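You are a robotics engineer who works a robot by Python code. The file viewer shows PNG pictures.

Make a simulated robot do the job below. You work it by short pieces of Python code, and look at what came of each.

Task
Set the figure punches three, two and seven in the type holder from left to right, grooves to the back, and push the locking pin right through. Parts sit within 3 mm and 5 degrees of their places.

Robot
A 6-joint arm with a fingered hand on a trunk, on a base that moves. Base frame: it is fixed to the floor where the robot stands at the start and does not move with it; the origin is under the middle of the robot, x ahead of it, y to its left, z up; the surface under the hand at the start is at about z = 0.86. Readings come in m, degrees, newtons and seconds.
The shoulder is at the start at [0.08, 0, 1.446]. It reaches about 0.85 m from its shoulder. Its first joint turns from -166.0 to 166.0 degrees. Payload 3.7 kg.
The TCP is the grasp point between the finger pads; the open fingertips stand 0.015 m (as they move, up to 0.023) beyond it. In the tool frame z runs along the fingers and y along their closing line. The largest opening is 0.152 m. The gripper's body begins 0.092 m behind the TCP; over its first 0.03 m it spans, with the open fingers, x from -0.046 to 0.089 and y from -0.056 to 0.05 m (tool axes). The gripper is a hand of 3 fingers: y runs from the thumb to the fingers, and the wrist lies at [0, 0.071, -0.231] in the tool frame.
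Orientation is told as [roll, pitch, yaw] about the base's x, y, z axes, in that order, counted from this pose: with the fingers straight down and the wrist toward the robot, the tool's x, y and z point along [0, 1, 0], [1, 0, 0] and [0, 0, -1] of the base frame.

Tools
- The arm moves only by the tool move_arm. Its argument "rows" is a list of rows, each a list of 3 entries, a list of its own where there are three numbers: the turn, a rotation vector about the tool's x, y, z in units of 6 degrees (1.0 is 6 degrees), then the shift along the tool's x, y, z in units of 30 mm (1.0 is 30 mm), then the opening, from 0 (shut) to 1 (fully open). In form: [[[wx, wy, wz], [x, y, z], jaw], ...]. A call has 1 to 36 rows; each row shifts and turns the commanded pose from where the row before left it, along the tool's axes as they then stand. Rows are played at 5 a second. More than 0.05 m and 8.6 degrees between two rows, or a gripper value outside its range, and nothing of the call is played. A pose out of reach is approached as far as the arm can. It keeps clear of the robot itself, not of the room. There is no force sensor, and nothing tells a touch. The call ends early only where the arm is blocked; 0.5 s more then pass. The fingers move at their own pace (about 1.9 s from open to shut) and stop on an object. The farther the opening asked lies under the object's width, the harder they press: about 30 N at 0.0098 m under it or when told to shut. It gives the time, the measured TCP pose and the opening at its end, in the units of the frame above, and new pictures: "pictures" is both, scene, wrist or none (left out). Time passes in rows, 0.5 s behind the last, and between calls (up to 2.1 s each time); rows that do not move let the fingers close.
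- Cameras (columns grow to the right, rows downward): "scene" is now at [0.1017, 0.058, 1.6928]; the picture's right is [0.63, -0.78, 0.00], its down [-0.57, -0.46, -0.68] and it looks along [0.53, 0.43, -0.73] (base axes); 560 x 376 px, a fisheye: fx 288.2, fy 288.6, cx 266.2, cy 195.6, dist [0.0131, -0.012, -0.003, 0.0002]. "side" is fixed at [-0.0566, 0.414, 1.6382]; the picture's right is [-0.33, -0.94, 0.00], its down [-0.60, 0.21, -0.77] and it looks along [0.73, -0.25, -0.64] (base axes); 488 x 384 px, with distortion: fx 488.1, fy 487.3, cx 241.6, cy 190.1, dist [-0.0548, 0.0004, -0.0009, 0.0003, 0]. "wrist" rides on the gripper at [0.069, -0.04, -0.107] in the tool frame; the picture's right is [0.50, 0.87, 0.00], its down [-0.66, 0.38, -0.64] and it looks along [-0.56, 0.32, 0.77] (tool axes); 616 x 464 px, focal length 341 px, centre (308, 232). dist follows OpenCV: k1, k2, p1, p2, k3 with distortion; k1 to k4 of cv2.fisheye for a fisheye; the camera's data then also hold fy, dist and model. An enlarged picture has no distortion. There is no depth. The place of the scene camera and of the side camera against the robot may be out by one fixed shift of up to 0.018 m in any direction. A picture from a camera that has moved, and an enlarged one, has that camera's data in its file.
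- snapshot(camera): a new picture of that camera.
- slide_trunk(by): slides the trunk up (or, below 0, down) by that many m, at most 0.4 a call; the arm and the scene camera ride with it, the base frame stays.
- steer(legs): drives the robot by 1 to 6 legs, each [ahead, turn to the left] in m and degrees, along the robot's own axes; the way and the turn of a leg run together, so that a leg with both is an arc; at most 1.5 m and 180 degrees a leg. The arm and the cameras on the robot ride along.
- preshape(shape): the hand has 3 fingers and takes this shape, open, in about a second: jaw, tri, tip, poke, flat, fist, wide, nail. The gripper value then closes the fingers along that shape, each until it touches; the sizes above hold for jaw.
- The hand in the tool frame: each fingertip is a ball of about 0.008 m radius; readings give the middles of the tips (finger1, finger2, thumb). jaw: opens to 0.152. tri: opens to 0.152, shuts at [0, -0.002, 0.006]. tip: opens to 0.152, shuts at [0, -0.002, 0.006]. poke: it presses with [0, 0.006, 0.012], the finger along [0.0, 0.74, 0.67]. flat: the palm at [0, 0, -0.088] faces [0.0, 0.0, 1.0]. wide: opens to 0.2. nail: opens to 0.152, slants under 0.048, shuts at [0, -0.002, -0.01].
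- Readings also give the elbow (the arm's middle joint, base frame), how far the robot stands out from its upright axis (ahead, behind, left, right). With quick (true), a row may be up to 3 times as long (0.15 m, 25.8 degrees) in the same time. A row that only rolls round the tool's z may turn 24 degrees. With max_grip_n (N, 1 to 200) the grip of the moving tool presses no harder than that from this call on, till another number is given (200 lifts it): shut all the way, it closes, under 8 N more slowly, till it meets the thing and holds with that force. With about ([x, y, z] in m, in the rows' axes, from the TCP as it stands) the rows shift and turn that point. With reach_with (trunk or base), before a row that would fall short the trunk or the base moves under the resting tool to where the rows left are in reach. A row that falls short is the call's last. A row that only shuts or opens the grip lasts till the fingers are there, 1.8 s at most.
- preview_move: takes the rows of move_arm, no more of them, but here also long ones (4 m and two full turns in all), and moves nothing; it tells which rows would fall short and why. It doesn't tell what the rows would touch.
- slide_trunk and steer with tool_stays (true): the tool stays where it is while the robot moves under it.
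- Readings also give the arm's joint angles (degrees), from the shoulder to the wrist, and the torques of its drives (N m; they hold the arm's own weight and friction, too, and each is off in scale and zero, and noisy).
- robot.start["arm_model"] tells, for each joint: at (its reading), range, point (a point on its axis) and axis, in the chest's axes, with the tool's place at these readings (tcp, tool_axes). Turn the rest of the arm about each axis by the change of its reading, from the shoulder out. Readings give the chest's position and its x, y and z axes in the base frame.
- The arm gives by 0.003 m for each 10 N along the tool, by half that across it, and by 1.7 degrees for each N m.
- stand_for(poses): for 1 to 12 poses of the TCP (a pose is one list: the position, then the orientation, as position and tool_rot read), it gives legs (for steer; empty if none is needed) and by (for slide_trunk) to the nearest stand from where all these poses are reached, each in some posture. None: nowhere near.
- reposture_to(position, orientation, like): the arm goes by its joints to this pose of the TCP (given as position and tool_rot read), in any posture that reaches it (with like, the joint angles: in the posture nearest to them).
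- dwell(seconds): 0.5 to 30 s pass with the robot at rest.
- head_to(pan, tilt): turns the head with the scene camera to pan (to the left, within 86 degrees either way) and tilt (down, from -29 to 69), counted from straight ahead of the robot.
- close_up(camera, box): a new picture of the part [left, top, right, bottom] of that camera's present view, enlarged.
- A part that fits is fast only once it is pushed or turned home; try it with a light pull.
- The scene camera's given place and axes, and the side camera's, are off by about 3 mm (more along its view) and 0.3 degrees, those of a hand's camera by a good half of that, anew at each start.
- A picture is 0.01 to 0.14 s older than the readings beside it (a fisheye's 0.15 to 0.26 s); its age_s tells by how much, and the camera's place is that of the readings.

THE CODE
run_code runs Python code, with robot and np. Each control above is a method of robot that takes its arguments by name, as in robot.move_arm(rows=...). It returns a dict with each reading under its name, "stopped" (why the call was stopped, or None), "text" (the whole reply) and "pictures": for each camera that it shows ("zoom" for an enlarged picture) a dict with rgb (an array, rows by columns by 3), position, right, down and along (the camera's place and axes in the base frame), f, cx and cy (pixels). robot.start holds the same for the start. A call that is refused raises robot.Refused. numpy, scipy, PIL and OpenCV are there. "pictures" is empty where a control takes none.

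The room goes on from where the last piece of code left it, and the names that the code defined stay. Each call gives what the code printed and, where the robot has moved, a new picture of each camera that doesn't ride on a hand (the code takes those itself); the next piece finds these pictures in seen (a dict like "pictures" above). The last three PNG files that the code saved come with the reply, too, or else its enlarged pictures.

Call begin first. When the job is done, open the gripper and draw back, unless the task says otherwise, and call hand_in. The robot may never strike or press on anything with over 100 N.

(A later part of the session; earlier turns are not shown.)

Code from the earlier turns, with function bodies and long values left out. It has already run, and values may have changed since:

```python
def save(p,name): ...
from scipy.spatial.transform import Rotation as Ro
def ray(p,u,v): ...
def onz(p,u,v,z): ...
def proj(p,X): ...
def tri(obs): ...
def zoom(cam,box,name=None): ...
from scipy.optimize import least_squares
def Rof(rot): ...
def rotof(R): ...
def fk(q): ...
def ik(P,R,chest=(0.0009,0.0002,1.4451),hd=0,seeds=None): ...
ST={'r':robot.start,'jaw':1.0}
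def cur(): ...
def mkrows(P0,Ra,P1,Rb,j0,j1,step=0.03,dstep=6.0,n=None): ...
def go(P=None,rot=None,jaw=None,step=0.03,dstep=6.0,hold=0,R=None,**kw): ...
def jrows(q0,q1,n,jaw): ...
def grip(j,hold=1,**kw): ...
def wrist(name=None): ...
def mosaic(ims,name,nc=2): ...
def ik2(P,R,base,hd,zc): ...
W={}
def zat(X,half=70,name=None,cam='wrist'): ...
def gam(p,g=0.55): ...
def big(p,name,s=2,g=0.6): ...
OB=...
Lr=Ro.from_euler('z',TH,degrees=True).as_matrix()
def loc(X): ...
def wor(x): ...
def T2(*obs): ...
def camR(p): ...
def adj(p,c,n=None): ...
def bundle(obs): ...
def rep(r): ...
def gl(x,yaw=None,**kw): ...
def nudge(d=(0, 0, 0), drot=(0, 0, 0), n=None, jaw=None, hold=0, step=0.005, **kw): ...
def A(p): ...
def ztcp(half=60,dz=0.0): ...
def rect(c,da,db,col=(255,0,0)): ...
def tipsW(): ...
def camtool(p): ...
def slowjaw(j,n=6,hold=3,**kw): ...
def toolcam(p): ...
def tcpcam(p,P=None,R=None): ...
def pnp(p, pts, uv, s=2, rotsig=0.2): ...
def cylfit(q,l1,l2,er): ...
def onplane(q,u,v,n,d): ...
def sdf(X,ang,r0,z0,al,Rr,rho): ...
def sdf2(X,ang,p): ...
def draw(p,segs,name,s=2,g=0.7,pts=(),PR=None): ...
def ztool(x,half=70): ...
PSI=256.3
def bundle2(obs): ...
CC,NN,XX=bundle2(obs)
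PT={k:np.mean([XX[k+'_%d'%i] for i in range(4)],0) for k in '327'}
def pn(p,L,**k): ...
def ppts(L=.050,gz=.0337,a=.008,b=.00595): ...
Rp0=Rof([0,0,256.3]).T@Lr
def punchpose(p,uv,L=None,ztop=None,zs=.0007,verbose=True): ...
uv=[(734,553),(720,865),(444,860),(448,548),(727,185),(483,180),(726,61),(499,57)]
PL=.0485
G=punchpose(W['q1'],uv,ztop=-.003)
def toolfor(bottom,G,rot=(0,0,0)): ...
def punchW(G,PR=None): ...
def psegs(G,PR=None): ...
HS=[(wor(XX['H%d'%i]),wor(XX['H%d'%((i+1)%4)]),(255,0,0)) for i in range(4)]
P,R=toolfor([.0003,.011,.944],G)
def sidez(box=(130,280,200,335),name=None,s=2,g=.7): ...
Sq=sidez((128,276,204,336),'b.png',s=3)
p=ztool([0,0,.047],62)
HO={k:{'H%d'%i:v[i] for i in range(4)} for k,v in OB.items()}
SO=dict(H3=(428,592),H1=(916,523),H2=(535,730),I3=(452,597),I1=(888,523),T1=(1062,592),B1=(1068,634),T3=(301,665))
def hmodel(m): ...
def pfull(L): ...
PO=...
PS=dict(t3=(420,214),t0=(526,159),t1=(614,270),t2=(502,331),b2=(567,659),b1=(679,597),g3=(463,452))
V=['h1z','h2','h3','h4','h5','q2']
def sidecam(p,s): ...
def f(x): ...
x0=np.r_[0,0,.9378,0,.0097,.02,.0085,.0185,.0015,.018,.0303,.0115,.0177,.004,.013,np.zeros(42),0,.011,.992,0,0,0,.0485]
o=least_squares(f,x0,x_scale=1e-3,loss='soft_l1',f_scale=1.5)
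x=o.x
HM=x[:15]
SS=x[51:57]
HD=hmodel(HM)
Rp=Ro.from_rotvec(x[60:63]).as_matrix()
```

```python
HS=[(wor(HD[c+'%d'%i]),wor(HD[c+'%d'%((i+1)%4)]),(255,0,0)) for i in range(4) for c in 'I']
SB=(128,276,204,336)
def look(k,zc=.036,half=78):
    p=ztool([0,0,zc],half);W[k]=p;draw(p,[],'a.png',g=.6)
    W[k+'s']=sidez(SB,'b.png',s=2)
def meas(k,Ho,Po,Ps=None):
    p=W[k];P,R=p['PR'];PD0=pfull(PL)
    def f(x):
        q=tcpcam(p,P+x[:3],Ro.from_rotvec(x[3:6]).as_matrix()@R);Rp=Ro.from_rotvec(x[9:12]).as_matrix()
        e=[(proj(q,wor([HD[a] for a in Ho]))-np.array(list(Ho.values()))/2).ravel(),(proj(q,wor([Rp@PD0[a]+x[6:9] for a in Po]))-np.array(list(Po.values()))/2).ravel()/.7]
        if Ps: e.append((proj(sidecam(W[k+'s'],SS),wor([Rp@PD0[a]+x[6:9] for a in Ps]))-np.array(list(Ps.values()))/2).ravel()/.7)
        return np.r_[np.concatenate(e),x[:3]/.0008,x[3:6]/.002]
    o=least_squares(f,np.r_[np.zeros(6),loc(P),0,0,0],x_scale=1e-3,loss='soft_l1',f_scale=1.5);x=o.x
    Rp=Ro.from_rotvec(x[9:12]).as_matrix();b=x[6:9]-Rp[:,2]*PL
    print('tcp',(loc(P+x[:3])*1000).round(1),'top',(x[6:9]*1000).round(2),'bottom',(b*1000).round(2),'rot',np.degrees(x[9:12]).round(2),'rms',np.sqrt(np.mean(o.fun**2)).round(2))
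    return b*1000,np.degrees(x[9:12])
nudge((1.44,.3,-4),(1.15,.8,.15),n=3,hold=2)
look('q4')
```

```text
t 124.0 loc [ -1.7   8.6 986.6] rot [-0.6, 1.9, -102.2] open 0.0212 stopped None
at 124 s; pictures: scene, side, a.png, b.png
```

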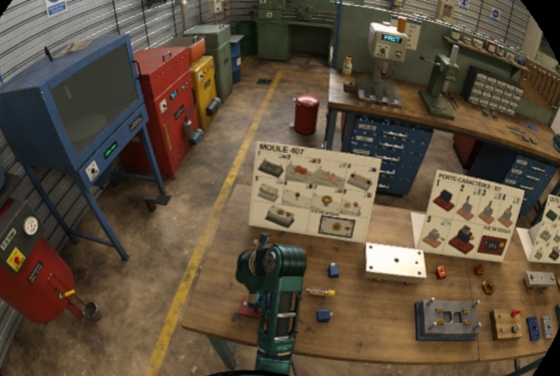

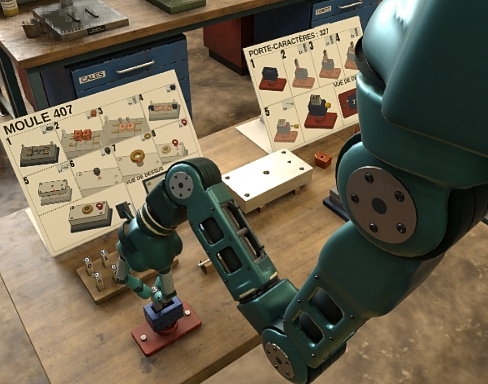

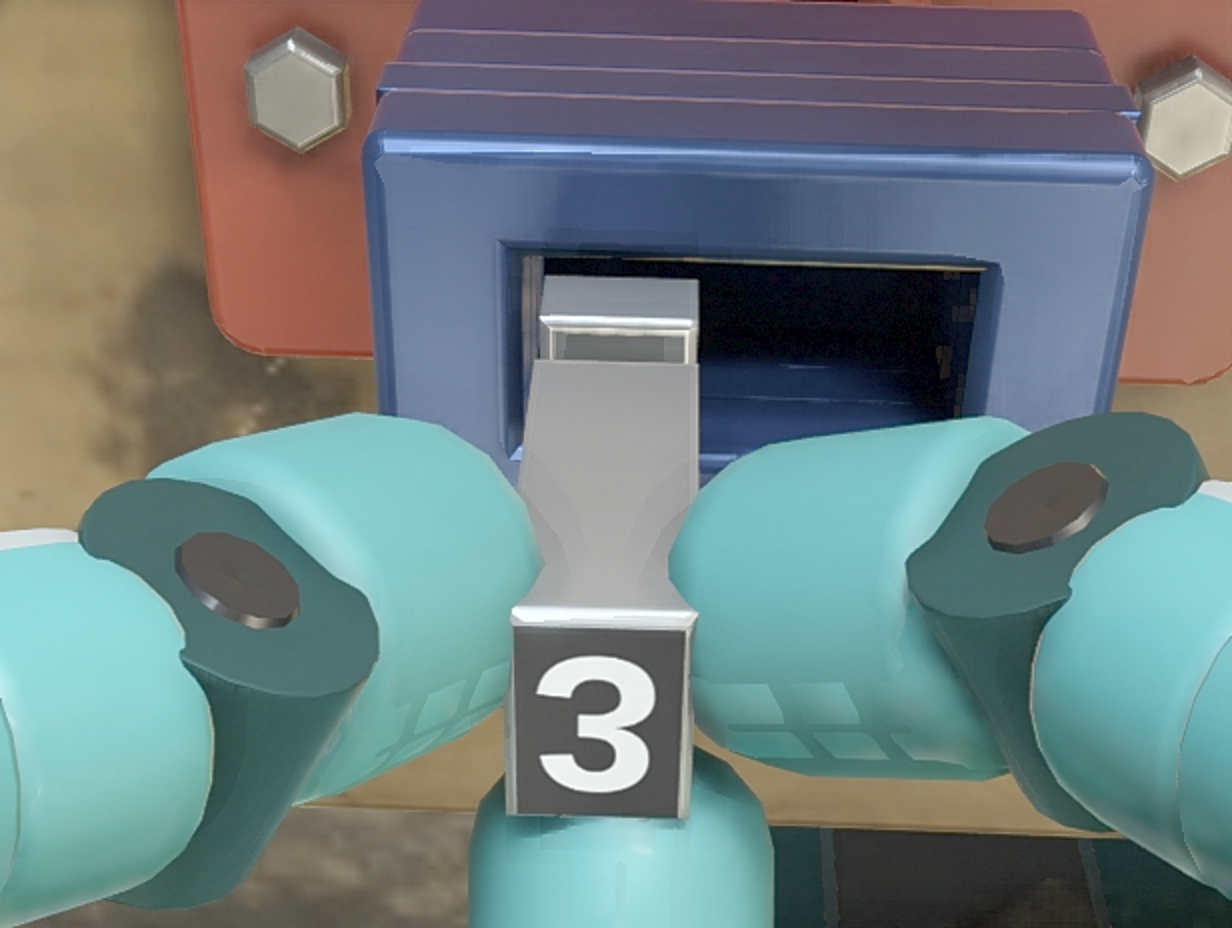

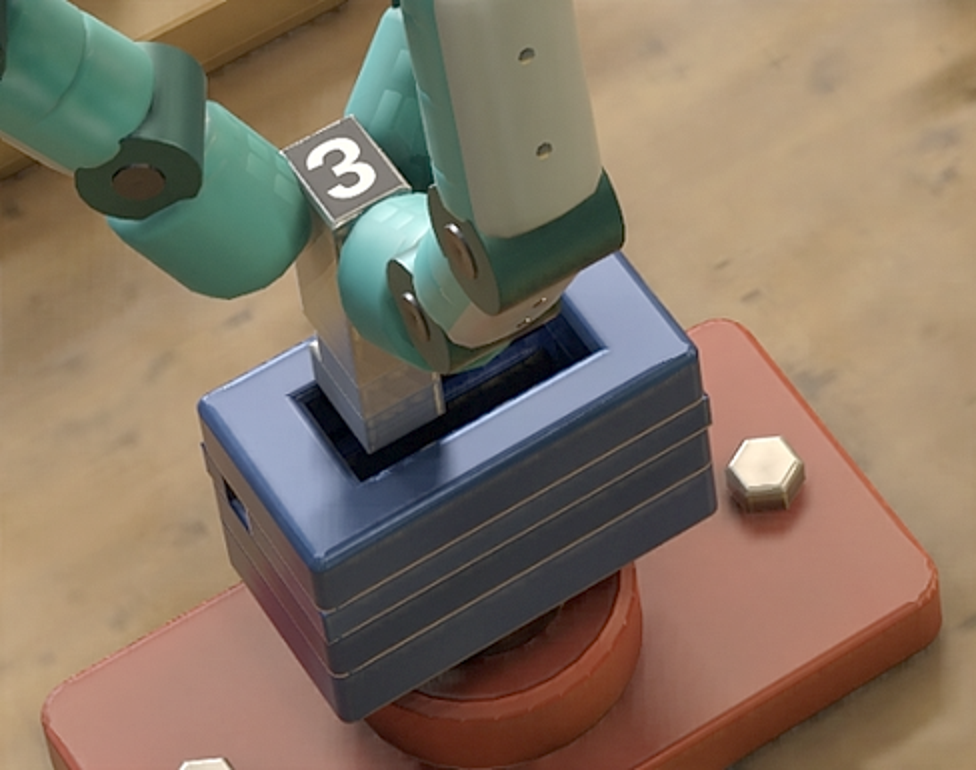

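```python
b,r=meas('q4',dict(T3=(377,89),B3=(384,62),T0=(1139,113),B0=(1130,86),H3=(497,239),H0=(1003,263),H2=(508,460),I3=(521,255),I0=(986,269)),
 dict(t0=(698,611),t1=(690,818),t2=(506,814),t3=(510,605),g0=(698,364),g3=(535,359),b0=(699,279),b3=(544,275)),
 dict(t3=(281,150),t0=(352,116),t1=(411,188),t2=(335,229),b2=(370,453),b1=(445,413)))
```

```text
tcp [ -2.6   9.4 985.3] top [  0.6   10.46 987.99] bottom [  0.66  11.03 939.5 ] rot [ 0.68 -0.08  0.32] rms 1.26
at 124 s; pictures: none, as the robot has not moved
```

```python
nudge((0,.3,-12),(-.3,0,0),step=.0015,hold=2)
look('q5')
```

```text
t 126.7 loc [ -0.8  10.4 974.3] rot [-0.3, 1.6, -102.2] open 0.0224 stopped None
at 127 s; pictures: scene, side, a.png, b.png
```

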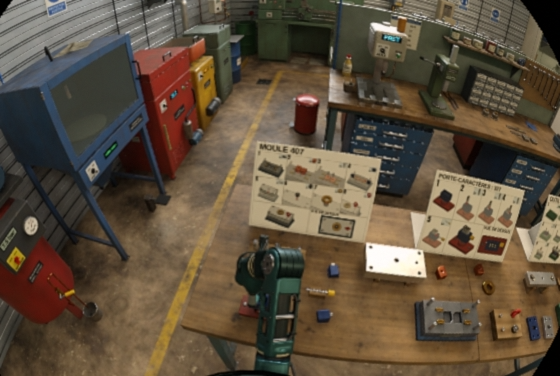

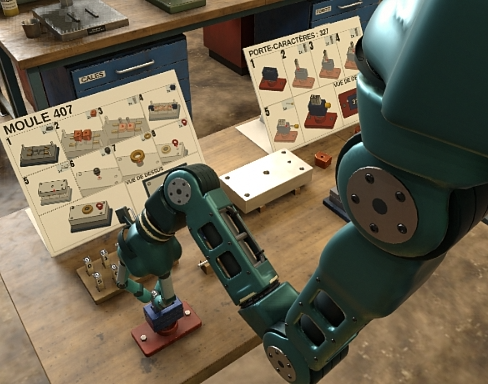

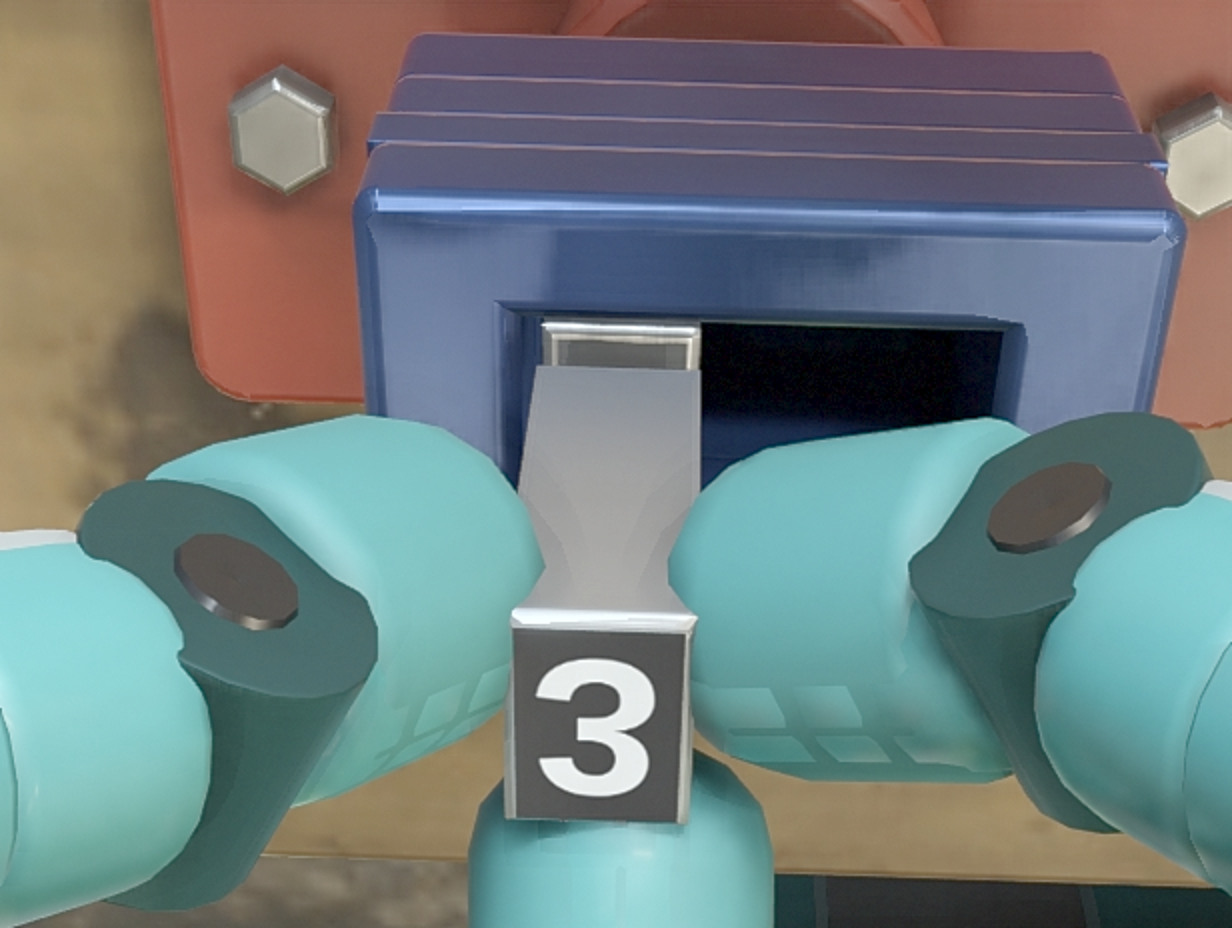

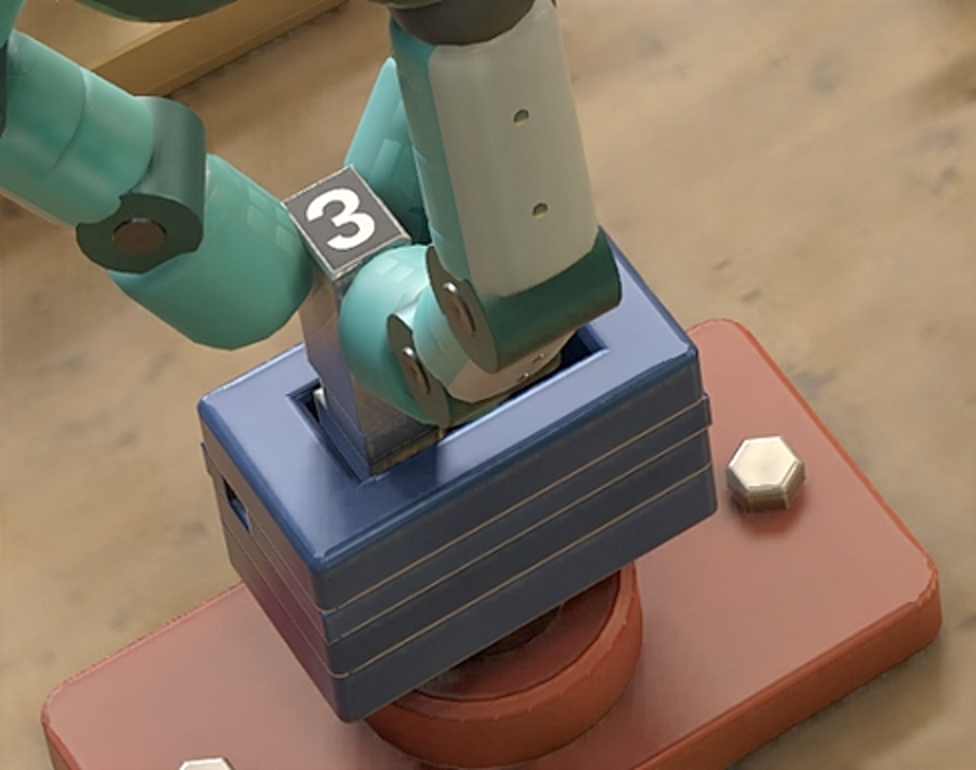

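```python
nudge((-.5,1.6,-12),step=.0015,hold=2)
look('q6',zc=.025)
```

```text
t 129.4 loc [ -1.4  10.9 963.9] rot [-0.3, 1.6, -102.2] open 0.022 stopped None
at 129 s; pictures: scene, side, a.png, b.png
```

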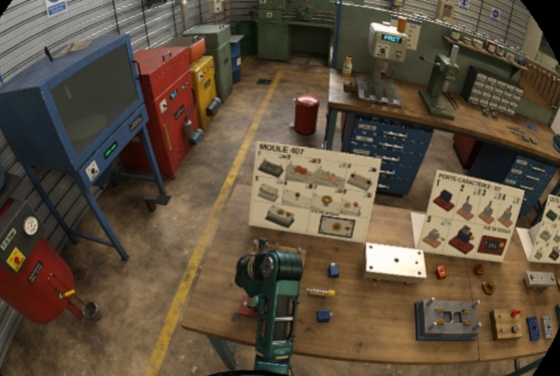

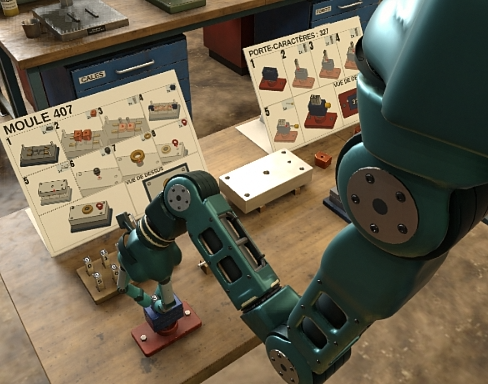

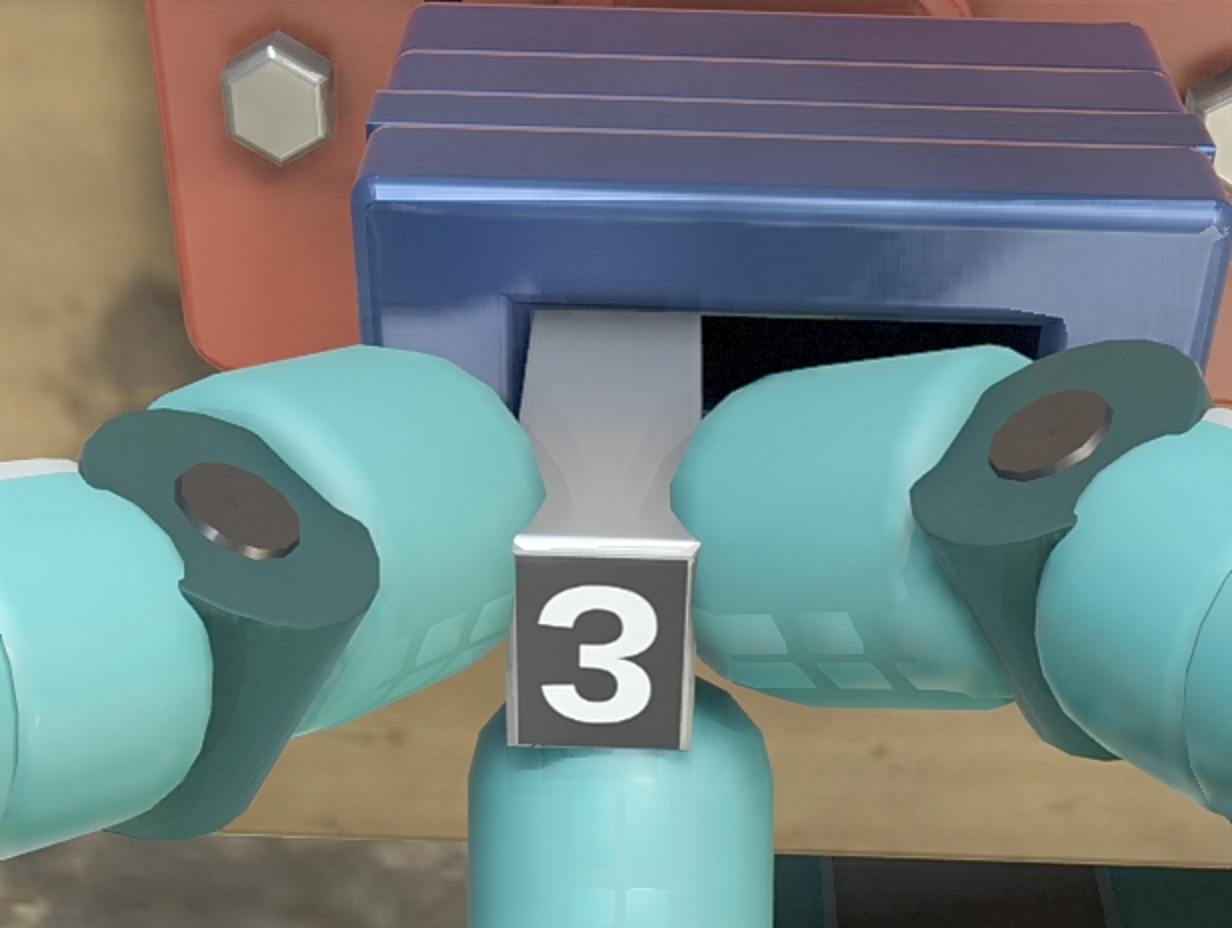

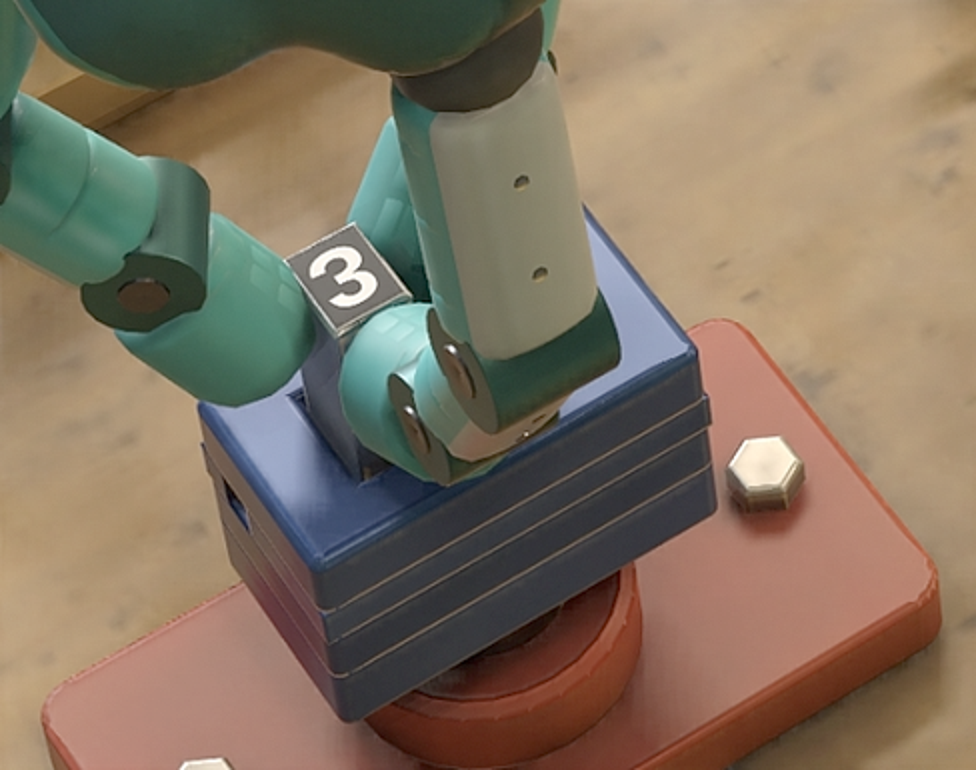

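```python
nudge((0,.4,-4),step=.001,hold=2)
slowjaw(0.135,n=3,hold=2); slowjaw(0.19,n=8,hold=3); slowjaw(0.3,n=5,hold=3)
nudge((0,0,25),step=.005,hold=1)
look('q7',zc=.036)
```

```text
t 131.3 loc [ -0.8  11.6 958.8] rot [-0.3, 1.6, -102.2] open 0.022 stopped None
t 132.8 loc [ -0.7  11.6 958.9] rot [-0.3, 1.6, -102.2] open 0.0207 stopped None
tips r [12.  11.5 16.4] z [4.5 3.  4.8]
t 135.2 loc [ -0.7  11.6 959.1] rot [-0.3, 1.6, -102.2] open 0.0299 stopped None
tips r [21.4 23.2 22.4] z [6.4 6.4 5.8]
t 137.0 loc [ -0.7  11.6 959.1] rot [-0.3, 1.6, -102.2] open 0.0467 stopped None
tips r [31.2 31.3 30.8] z [5.5 5.7 5.5]
t 138.4 loc [ -1.5  10.5 984.7] rot [-0.3, 1.6, -102.2] open 0.0467 stopped None
at 138 s; pictures: scene, side, a.png, b.png
```

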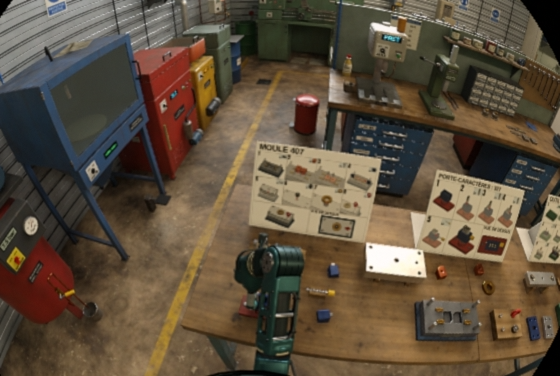

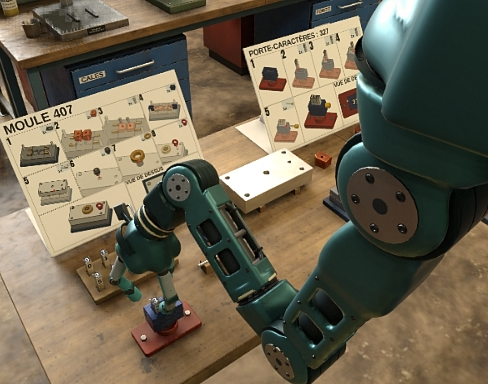

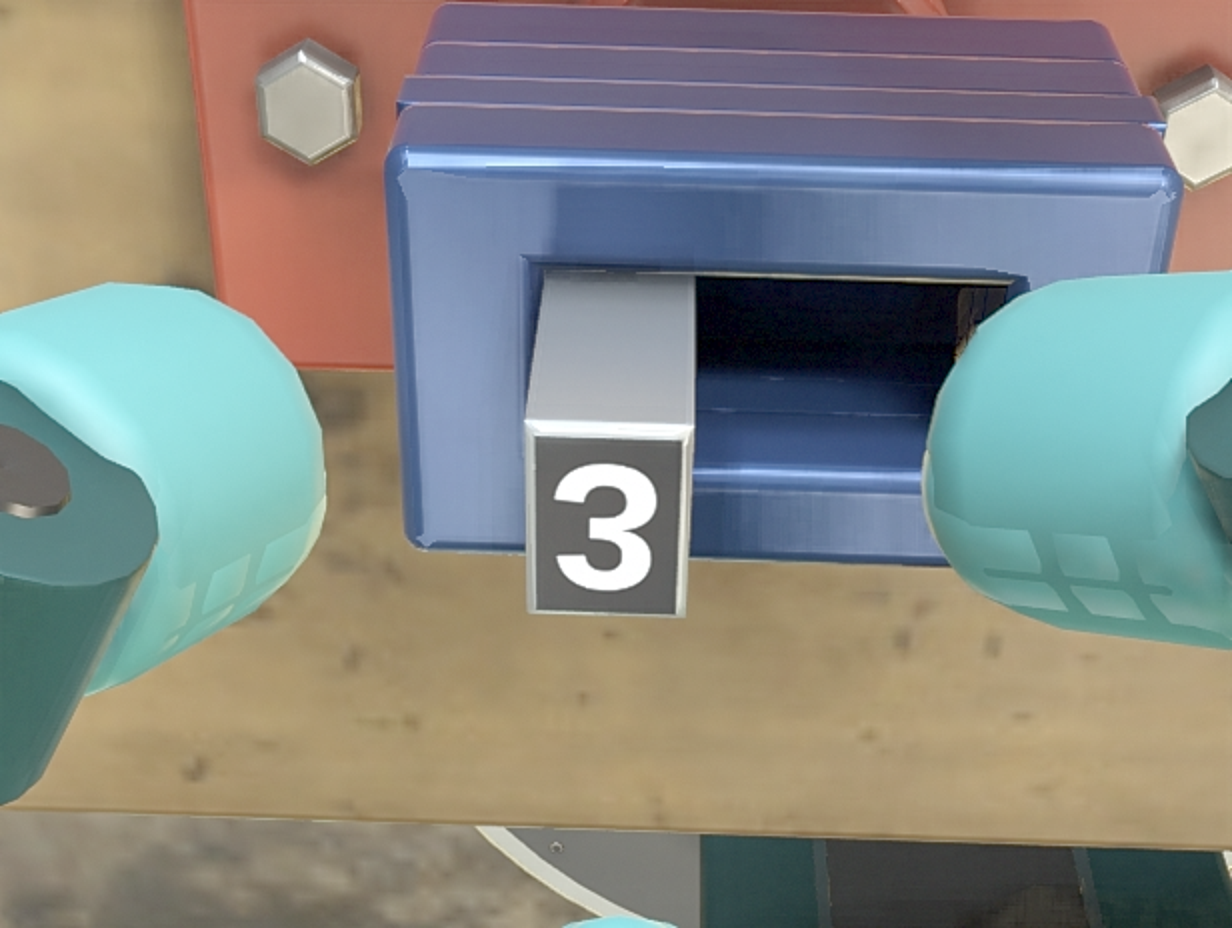

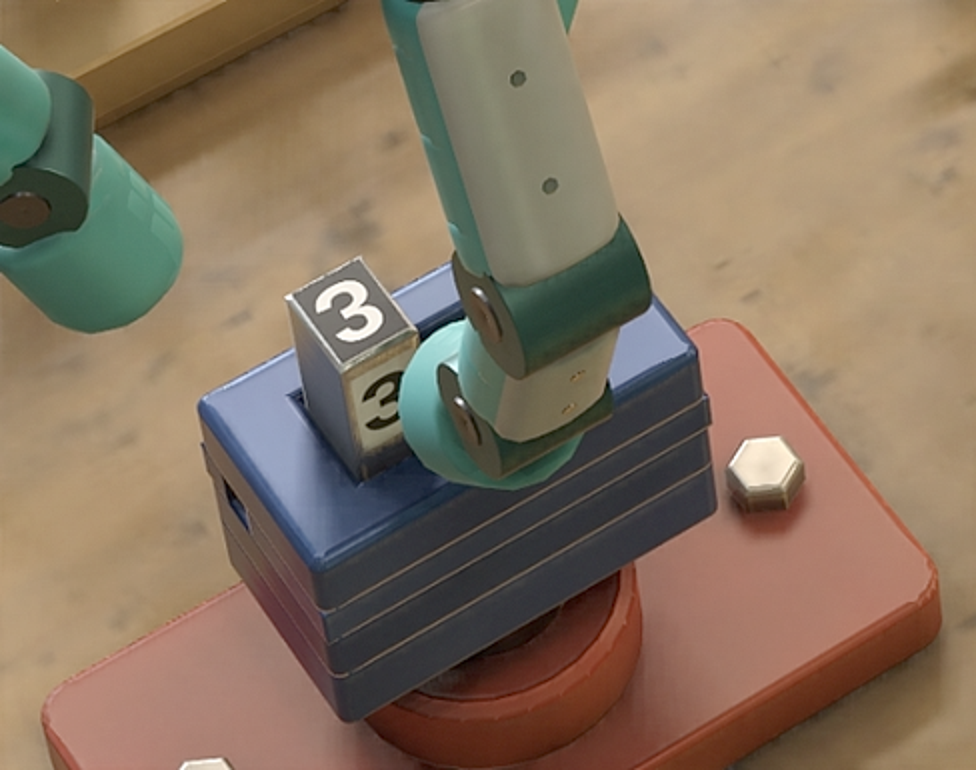

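```python
b,r=meas('q7',dict(T3=(398,102),B3=(404,75),T0=(1167,124),B0=(1157,97),H3=(521,254),H0=(1029,277),I3=(543,269),I0=(1011,282)),
 dict(t0=(695,424),t1=(686,617),t2=(527,612),t3=(525,420)),
 dict(t3=(285,294),t0=(360,255),t1=(419,331),t2=(343,372)))
gl([.10,0,1.0],jaw=.162,step=.025)
gl(PT['2']+[.0025,0,.035],step=.025); gl(PT['2']+[.0025,0,.02],step=.005,hold=3)
print(np.array(ST['r']['fingertips'])*1000)
p=ztool([0,0,.026],80);W['g20']=p
draw(p,sum([rect(PT[k],.016,.0119) for k in '27'],[]),'a.png')
```

```text
tcp [ -2.5  11.7 983.1] top [ -0.03  13.15 960.17] bottom [  0.1   13.75 911.67] rot [ 0.71 -0.16  0.52] rms 0.96
t 139.8 loc [100.7   1.1 998.5] rot [-0.5, 0.0, -103.8] open 0.0244 stopped None
t 141.3 loc [209.3  -7.5 950.2] rot [-0.1, -0.2, -103.7] open 0.0244 stopped None
t 142.8 loc [205.4  -4.5 935.4] rot [0.4, 0.4, -103.8] open 0.0244 stopped None
[[ 16.9  10.    6.2]
 [-17.3  10.1   6. ]
 [  0.6 -20.1   5.7]]
at 143 s; pictures: scene, side, a.png
```

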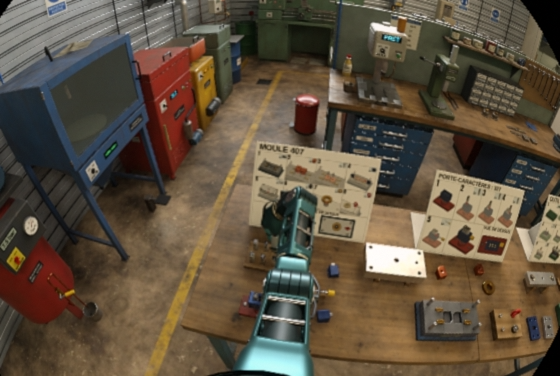

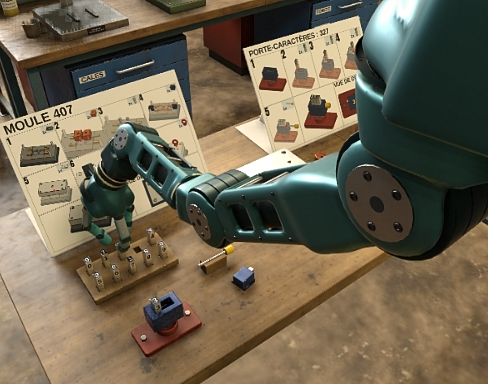

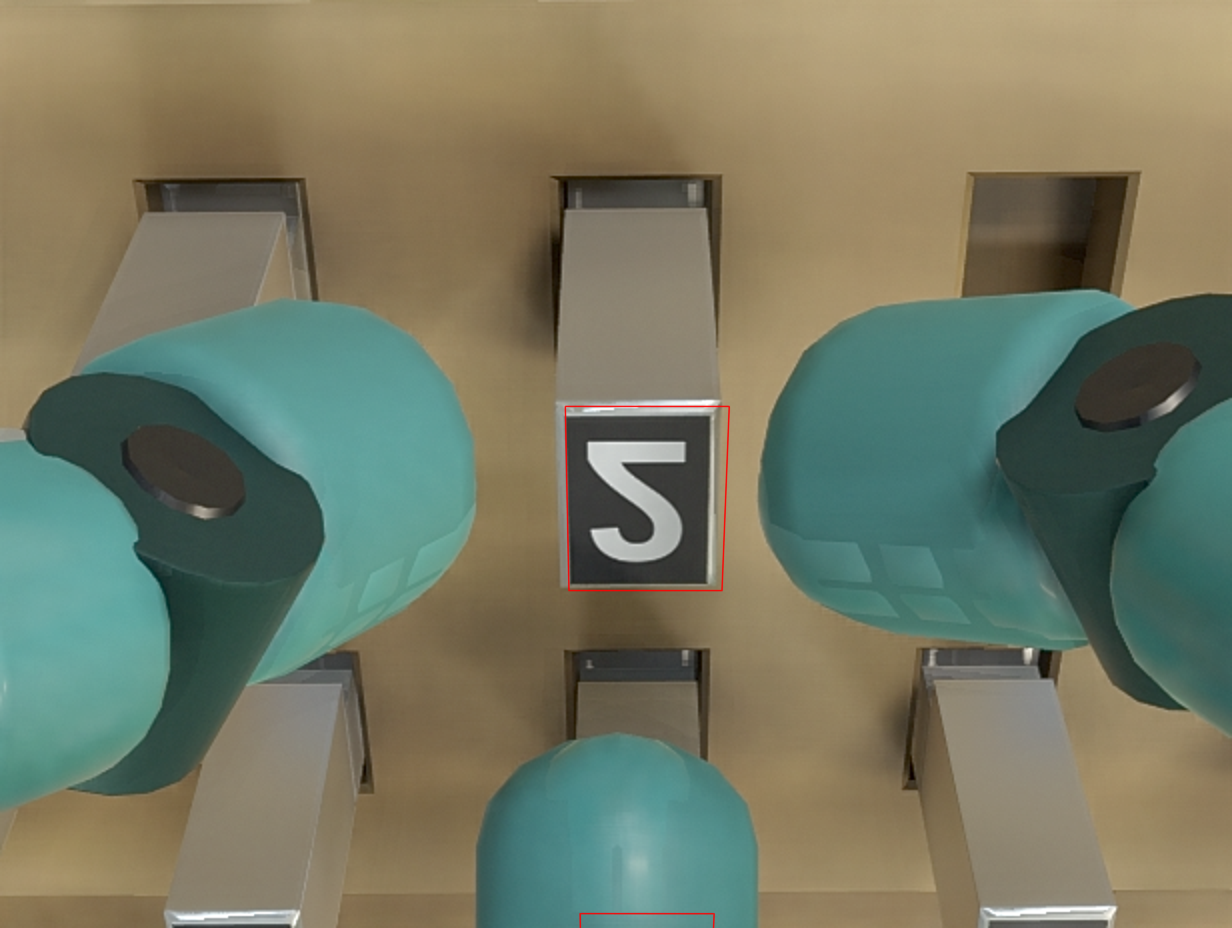

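```python
L=[('2_0',721,399),('2_1',715,586),('2_2',560,586),('2_3',556,402),('k2a',723,174),('k2c',550,176),('k3a',1142,171),('k3c',968,172),('k7a',711,647),('k8c',917,647),('g2',707,208)]
Pt,Rt=pn(W['g20'],L)
d=(PT['2']+[.002,0,.008]-loc(Pt))*1000;print(d)
dr=np.degrees(Ro.from_matrix(Lr.T@Rof([0,0,PSI])@Rt.T@Lr).as_rotvec());print(dr)
nudge((d[0],d[1],-4),dr,n=2);nudge((0,0,d[2]+4),step=.003,hold=2)
p=ztool([0,0,.016],80);W['g21']=p
draw(p,[],'a.png')
zoom('side',[102,215,152,265],'b.png')
```

```text
pnp tcp [204.7  -5.2 935.1] read [205.4  -4.5 935.4] drot [ 0.08  0.03 -0.  ] rms px 0.65
[  2.6482  -1.653  -12.349 ]
[-0.2321  0.5359  0.1036]
t 143.6 loc [208.6  -8.1 930.7] rot [0.1, -0.2, -103.9] open 0.0244 stopped None
t 144.7 loc [208.5  -9.2 921.6] rot [0.1, -0.2, -103.9] open 0.0244 stopped None
at 145 s; pictures: scene, side, a.png, b.png
```

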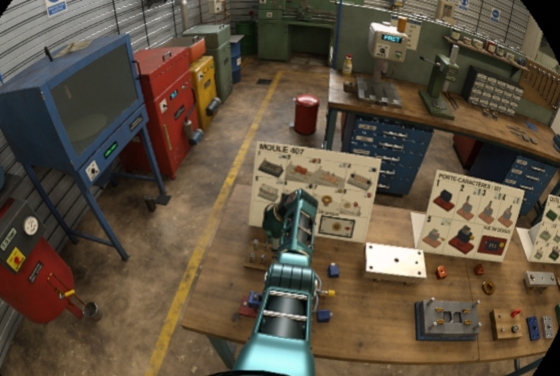

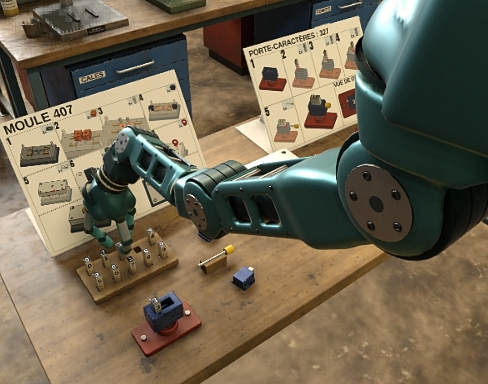

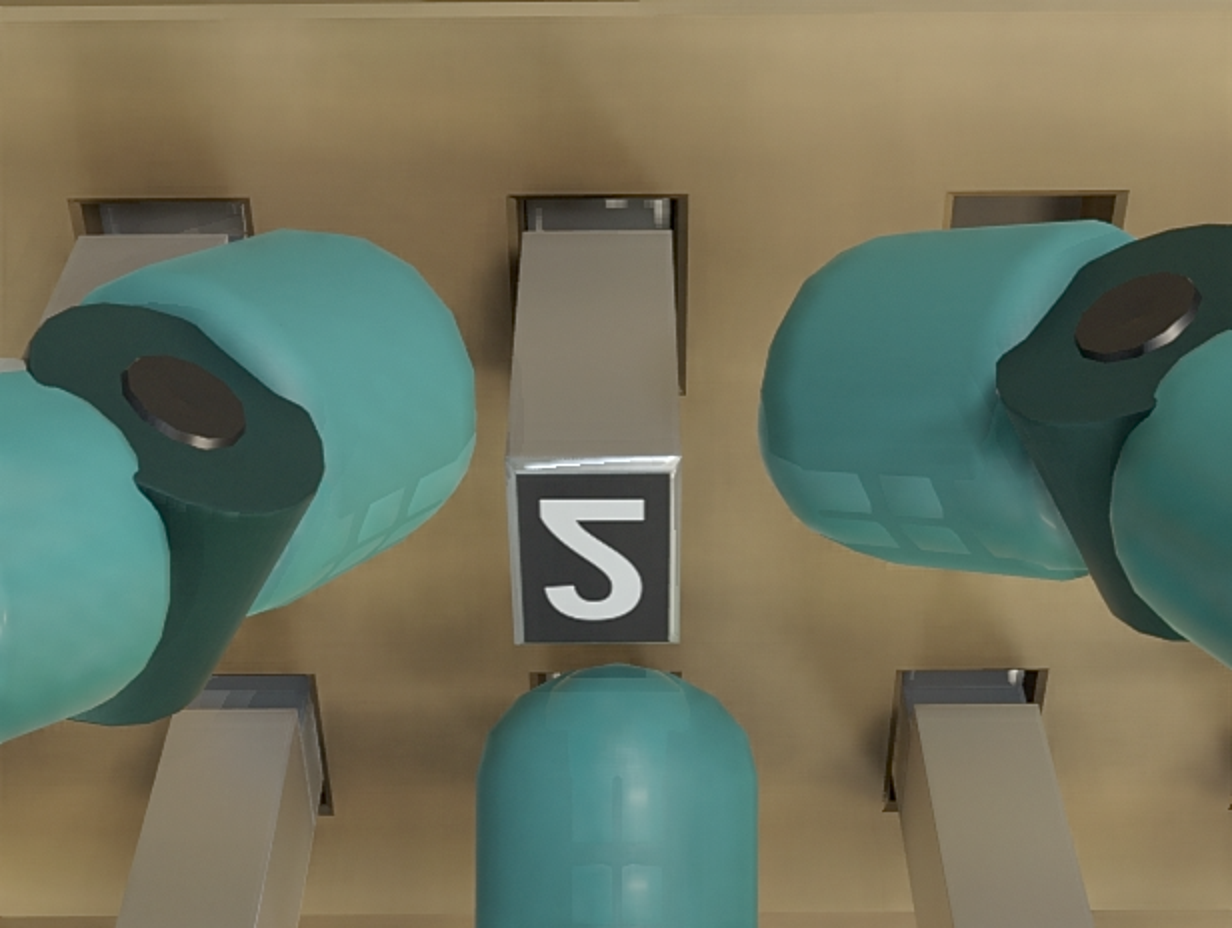

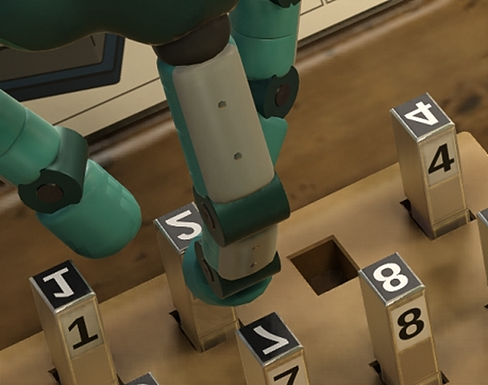

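```python
L=[('2_0',682,455),('2_1',680,642),('2_2',515,644),('2_3',506,457),('k2a',689,194),('k2c',507,195),('k3a',1130,190),('k3c',947,191),('k7a',681,672),('k8c',895,670),('k8a',1050,668),('g2',672,230)]
Pt,Rt=pn(W['g21'],L)
d=(PT['2']+[.001,0,.001]-loc(Pt))*1000;print(d)
nudge((d[0],d[1]-.2,0),n=2);nudge((0,0,d[2]),step=.002,hold=1)
nudge((-1.5,0,0),jaw=.135,n=3,hold=6)
print(np.array(ST['r']['fingertips'])*1000)
p=ztool([0,0,.016],80);W['g22']=p
draw(p,[],'a.png')
zoom('side',[102,215,152,265],'b.png')
```

```text
pnp tcp [207.3  -8.1 922.1] read [208.5  -9.2 921.6] drot [ 0.15 -0.09  0.12] rms px 0.79
[-0.8913  1.3127 -6.3702]
t 145.3 loc [208.5  -6.8 921.8] rot [0.1, -0.2, -103.9] open 0.0244 stopped None
t 146.5 loc [207.6  -6.6 915.7] rot [0.1, -0.2, -103.9] open 0.0244 stopped None
t 148.4 loc [205.6  -6.8 915.6] rot [0.1, -0.2, -103.9] open 0.0197 stopped None
[[ 15.6   8.9   7. ]
 [-16.    9.    5.4]
 [  0.1 -17.9   6.8]]
at 148 s; pictures: scene, side, a.png, b.png
```

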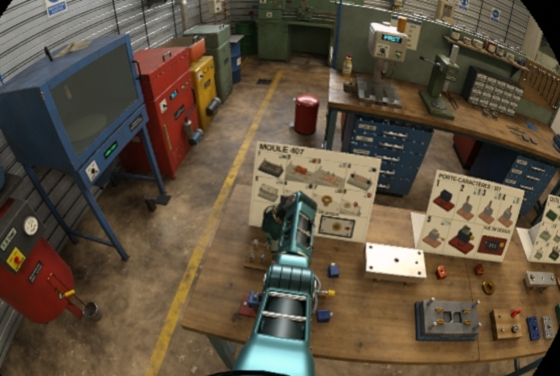

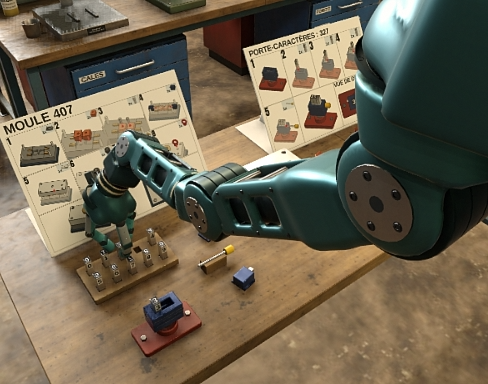

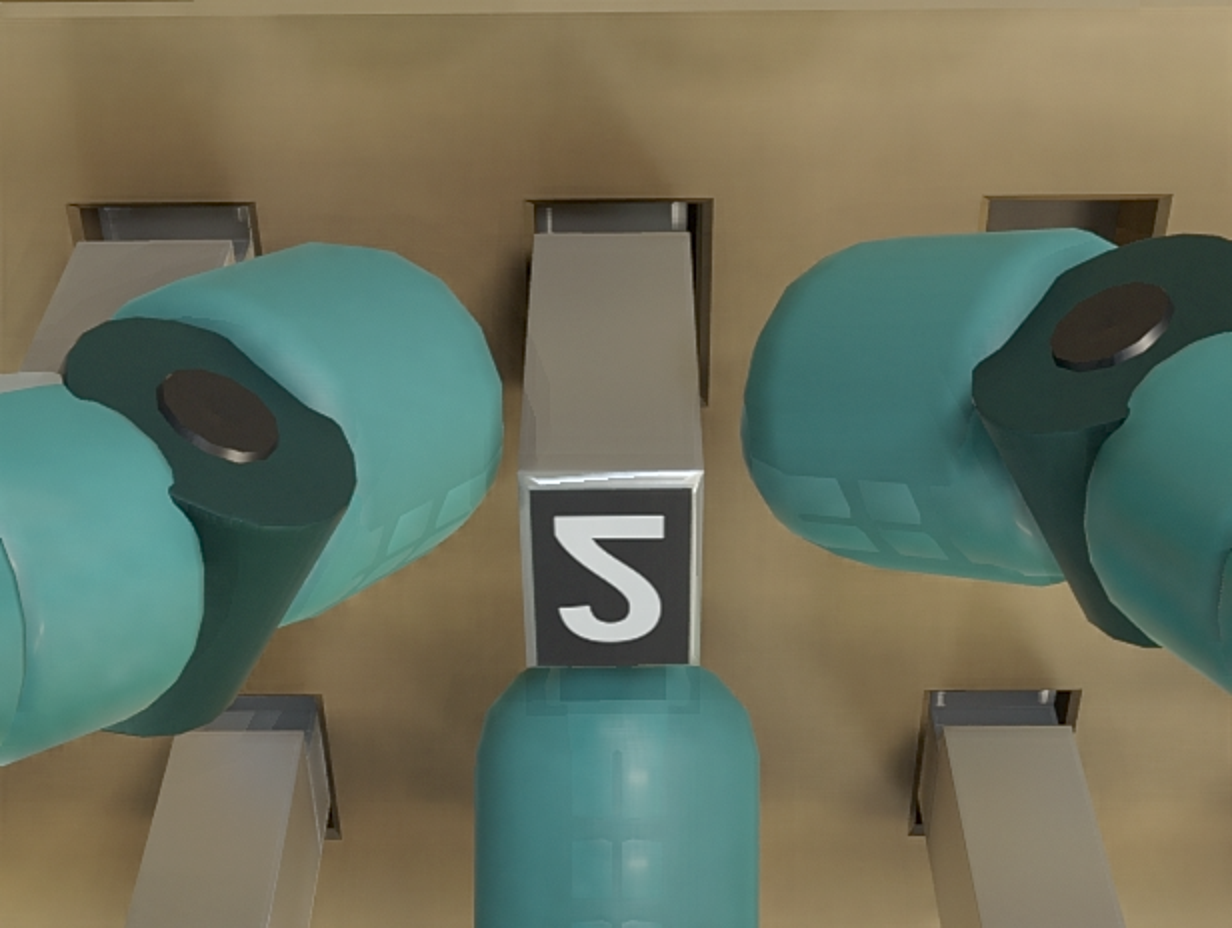

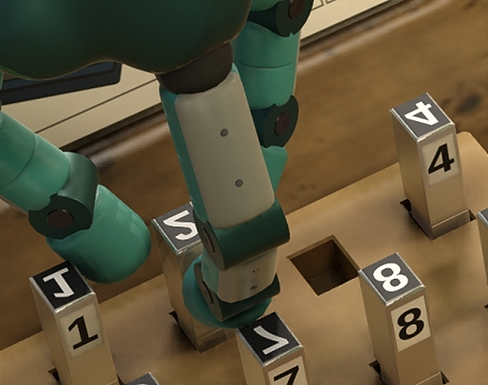

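```python
L=[('k2a',715,197),('k2c',525,199),('k3a',1174,193),('k3c',981,195),('k8c',923,690),('k8a',1082,688)]
Pt,Rt=pn(W['g22'],L)
t,Rp=punchpose(W['g22'],[(705,470),(700,664),(526,666),(518,472),(690,231),(534,233)])
tt=Rp0.T@t*1000;d=np.array([tt[0]-2.0,tt[1],tt[2]-1.5]);print(d)
nudge(d,n=2,hold=1)
slowjaw(0.0,n=8,hold=6,max_grip_n=12)
p=ztool([0,0,.016],80);W['g23']=p; i1=gam(p,.7)
nudge((0,0,8),step=.002,hold=1)
p=ztool([0,0,.016],80);W['g24']=p
print(np.array(ST['r']['fingertips'])*1000)
mosaic([i1,gam(p,.7)],'a.png')
zoom('side',[102,215,152,265],'b.png')
```

```text
pnp tcp [204.9  -6.2 916.1] read [205.6  -6.8 915.6] drot [ 0.01 -0.05  0.22] rms px 0.67
top (back,left,up) [ 1.51  0.16 -0.33] rot [ 0.04 -0.01  0.47] L 50.0 rms 0.55
[-0.4882  0.1619 -1.8344]
t 149.1 loc [205.8  -7.5 915.8] rot [0.1, -0.2, -103.9] open 0.0197 stopped None
t 152.6 loc [205.7  -7.4 915.5] rot [0.1, -0.2, -103.9] open 0.0168 stopped None
tips r [14.4 12.9 14.1] z [4.9 3.8 4.8]
t 154.1 loc [206.2  -7.9 921.8] rot [0.1, -0.2, -103.9] open 0.0169 stopped None
[[ 10.6   6.9   4.8]
 [-11.4   6.1   3.8]
 [ -0.2 -14.1   4.8]]
at 154 s; pictures: scene, side, a.png, b.png
```

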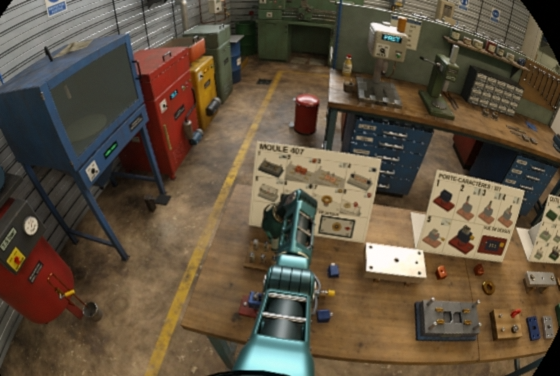

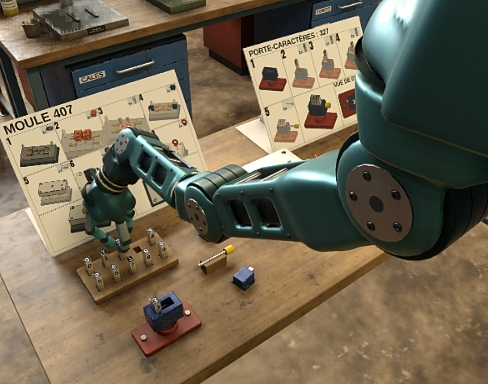

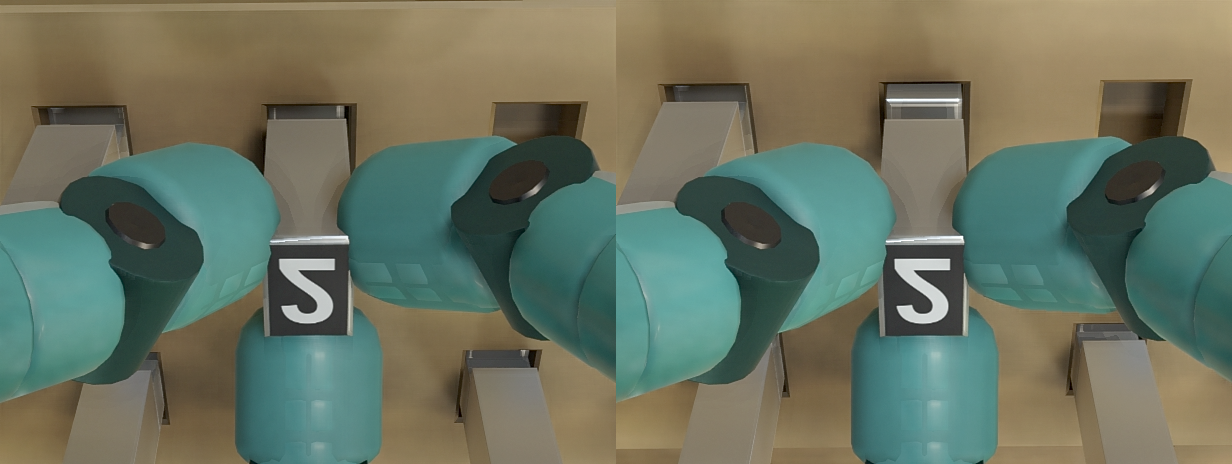

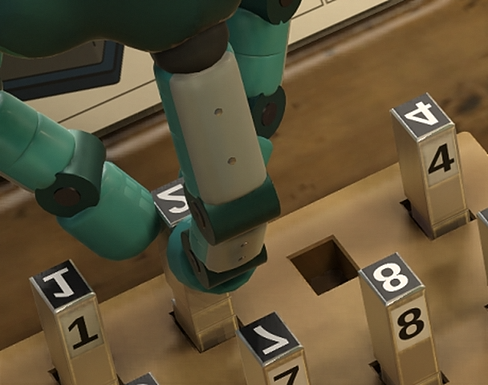

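```python
nudge((0,0,16),step=.003)
p=ztool([0,0,.022],52); i1=gam(p,.7)
nudge((0,0,30),step=.006,hold=2)
print(np.array(ST['r']['fingertips'])*1000)
p=ztool([0,0,.022],52);W['q10']=p
mosaic([i1,gam(p,.7)],'b.png')
draw(p,[],'a.png')
```

```text
t 156.0 loc [204.9  -6.7 938.9] rot [0.1, -0.2, -103.9] open 0.0168 stopped None
t 157.9 loc [205.6  -6.7 967.8] rot [0.1, -0.2, -103.9] open 0.0157 stopped None
[[ 10.6   6.9   4.8]
 [-10.7   6.3   4.6]
 [ -0.2 -14.1   4.8]]
at 158 s; pictures: scene, side, b.png, a.png
```

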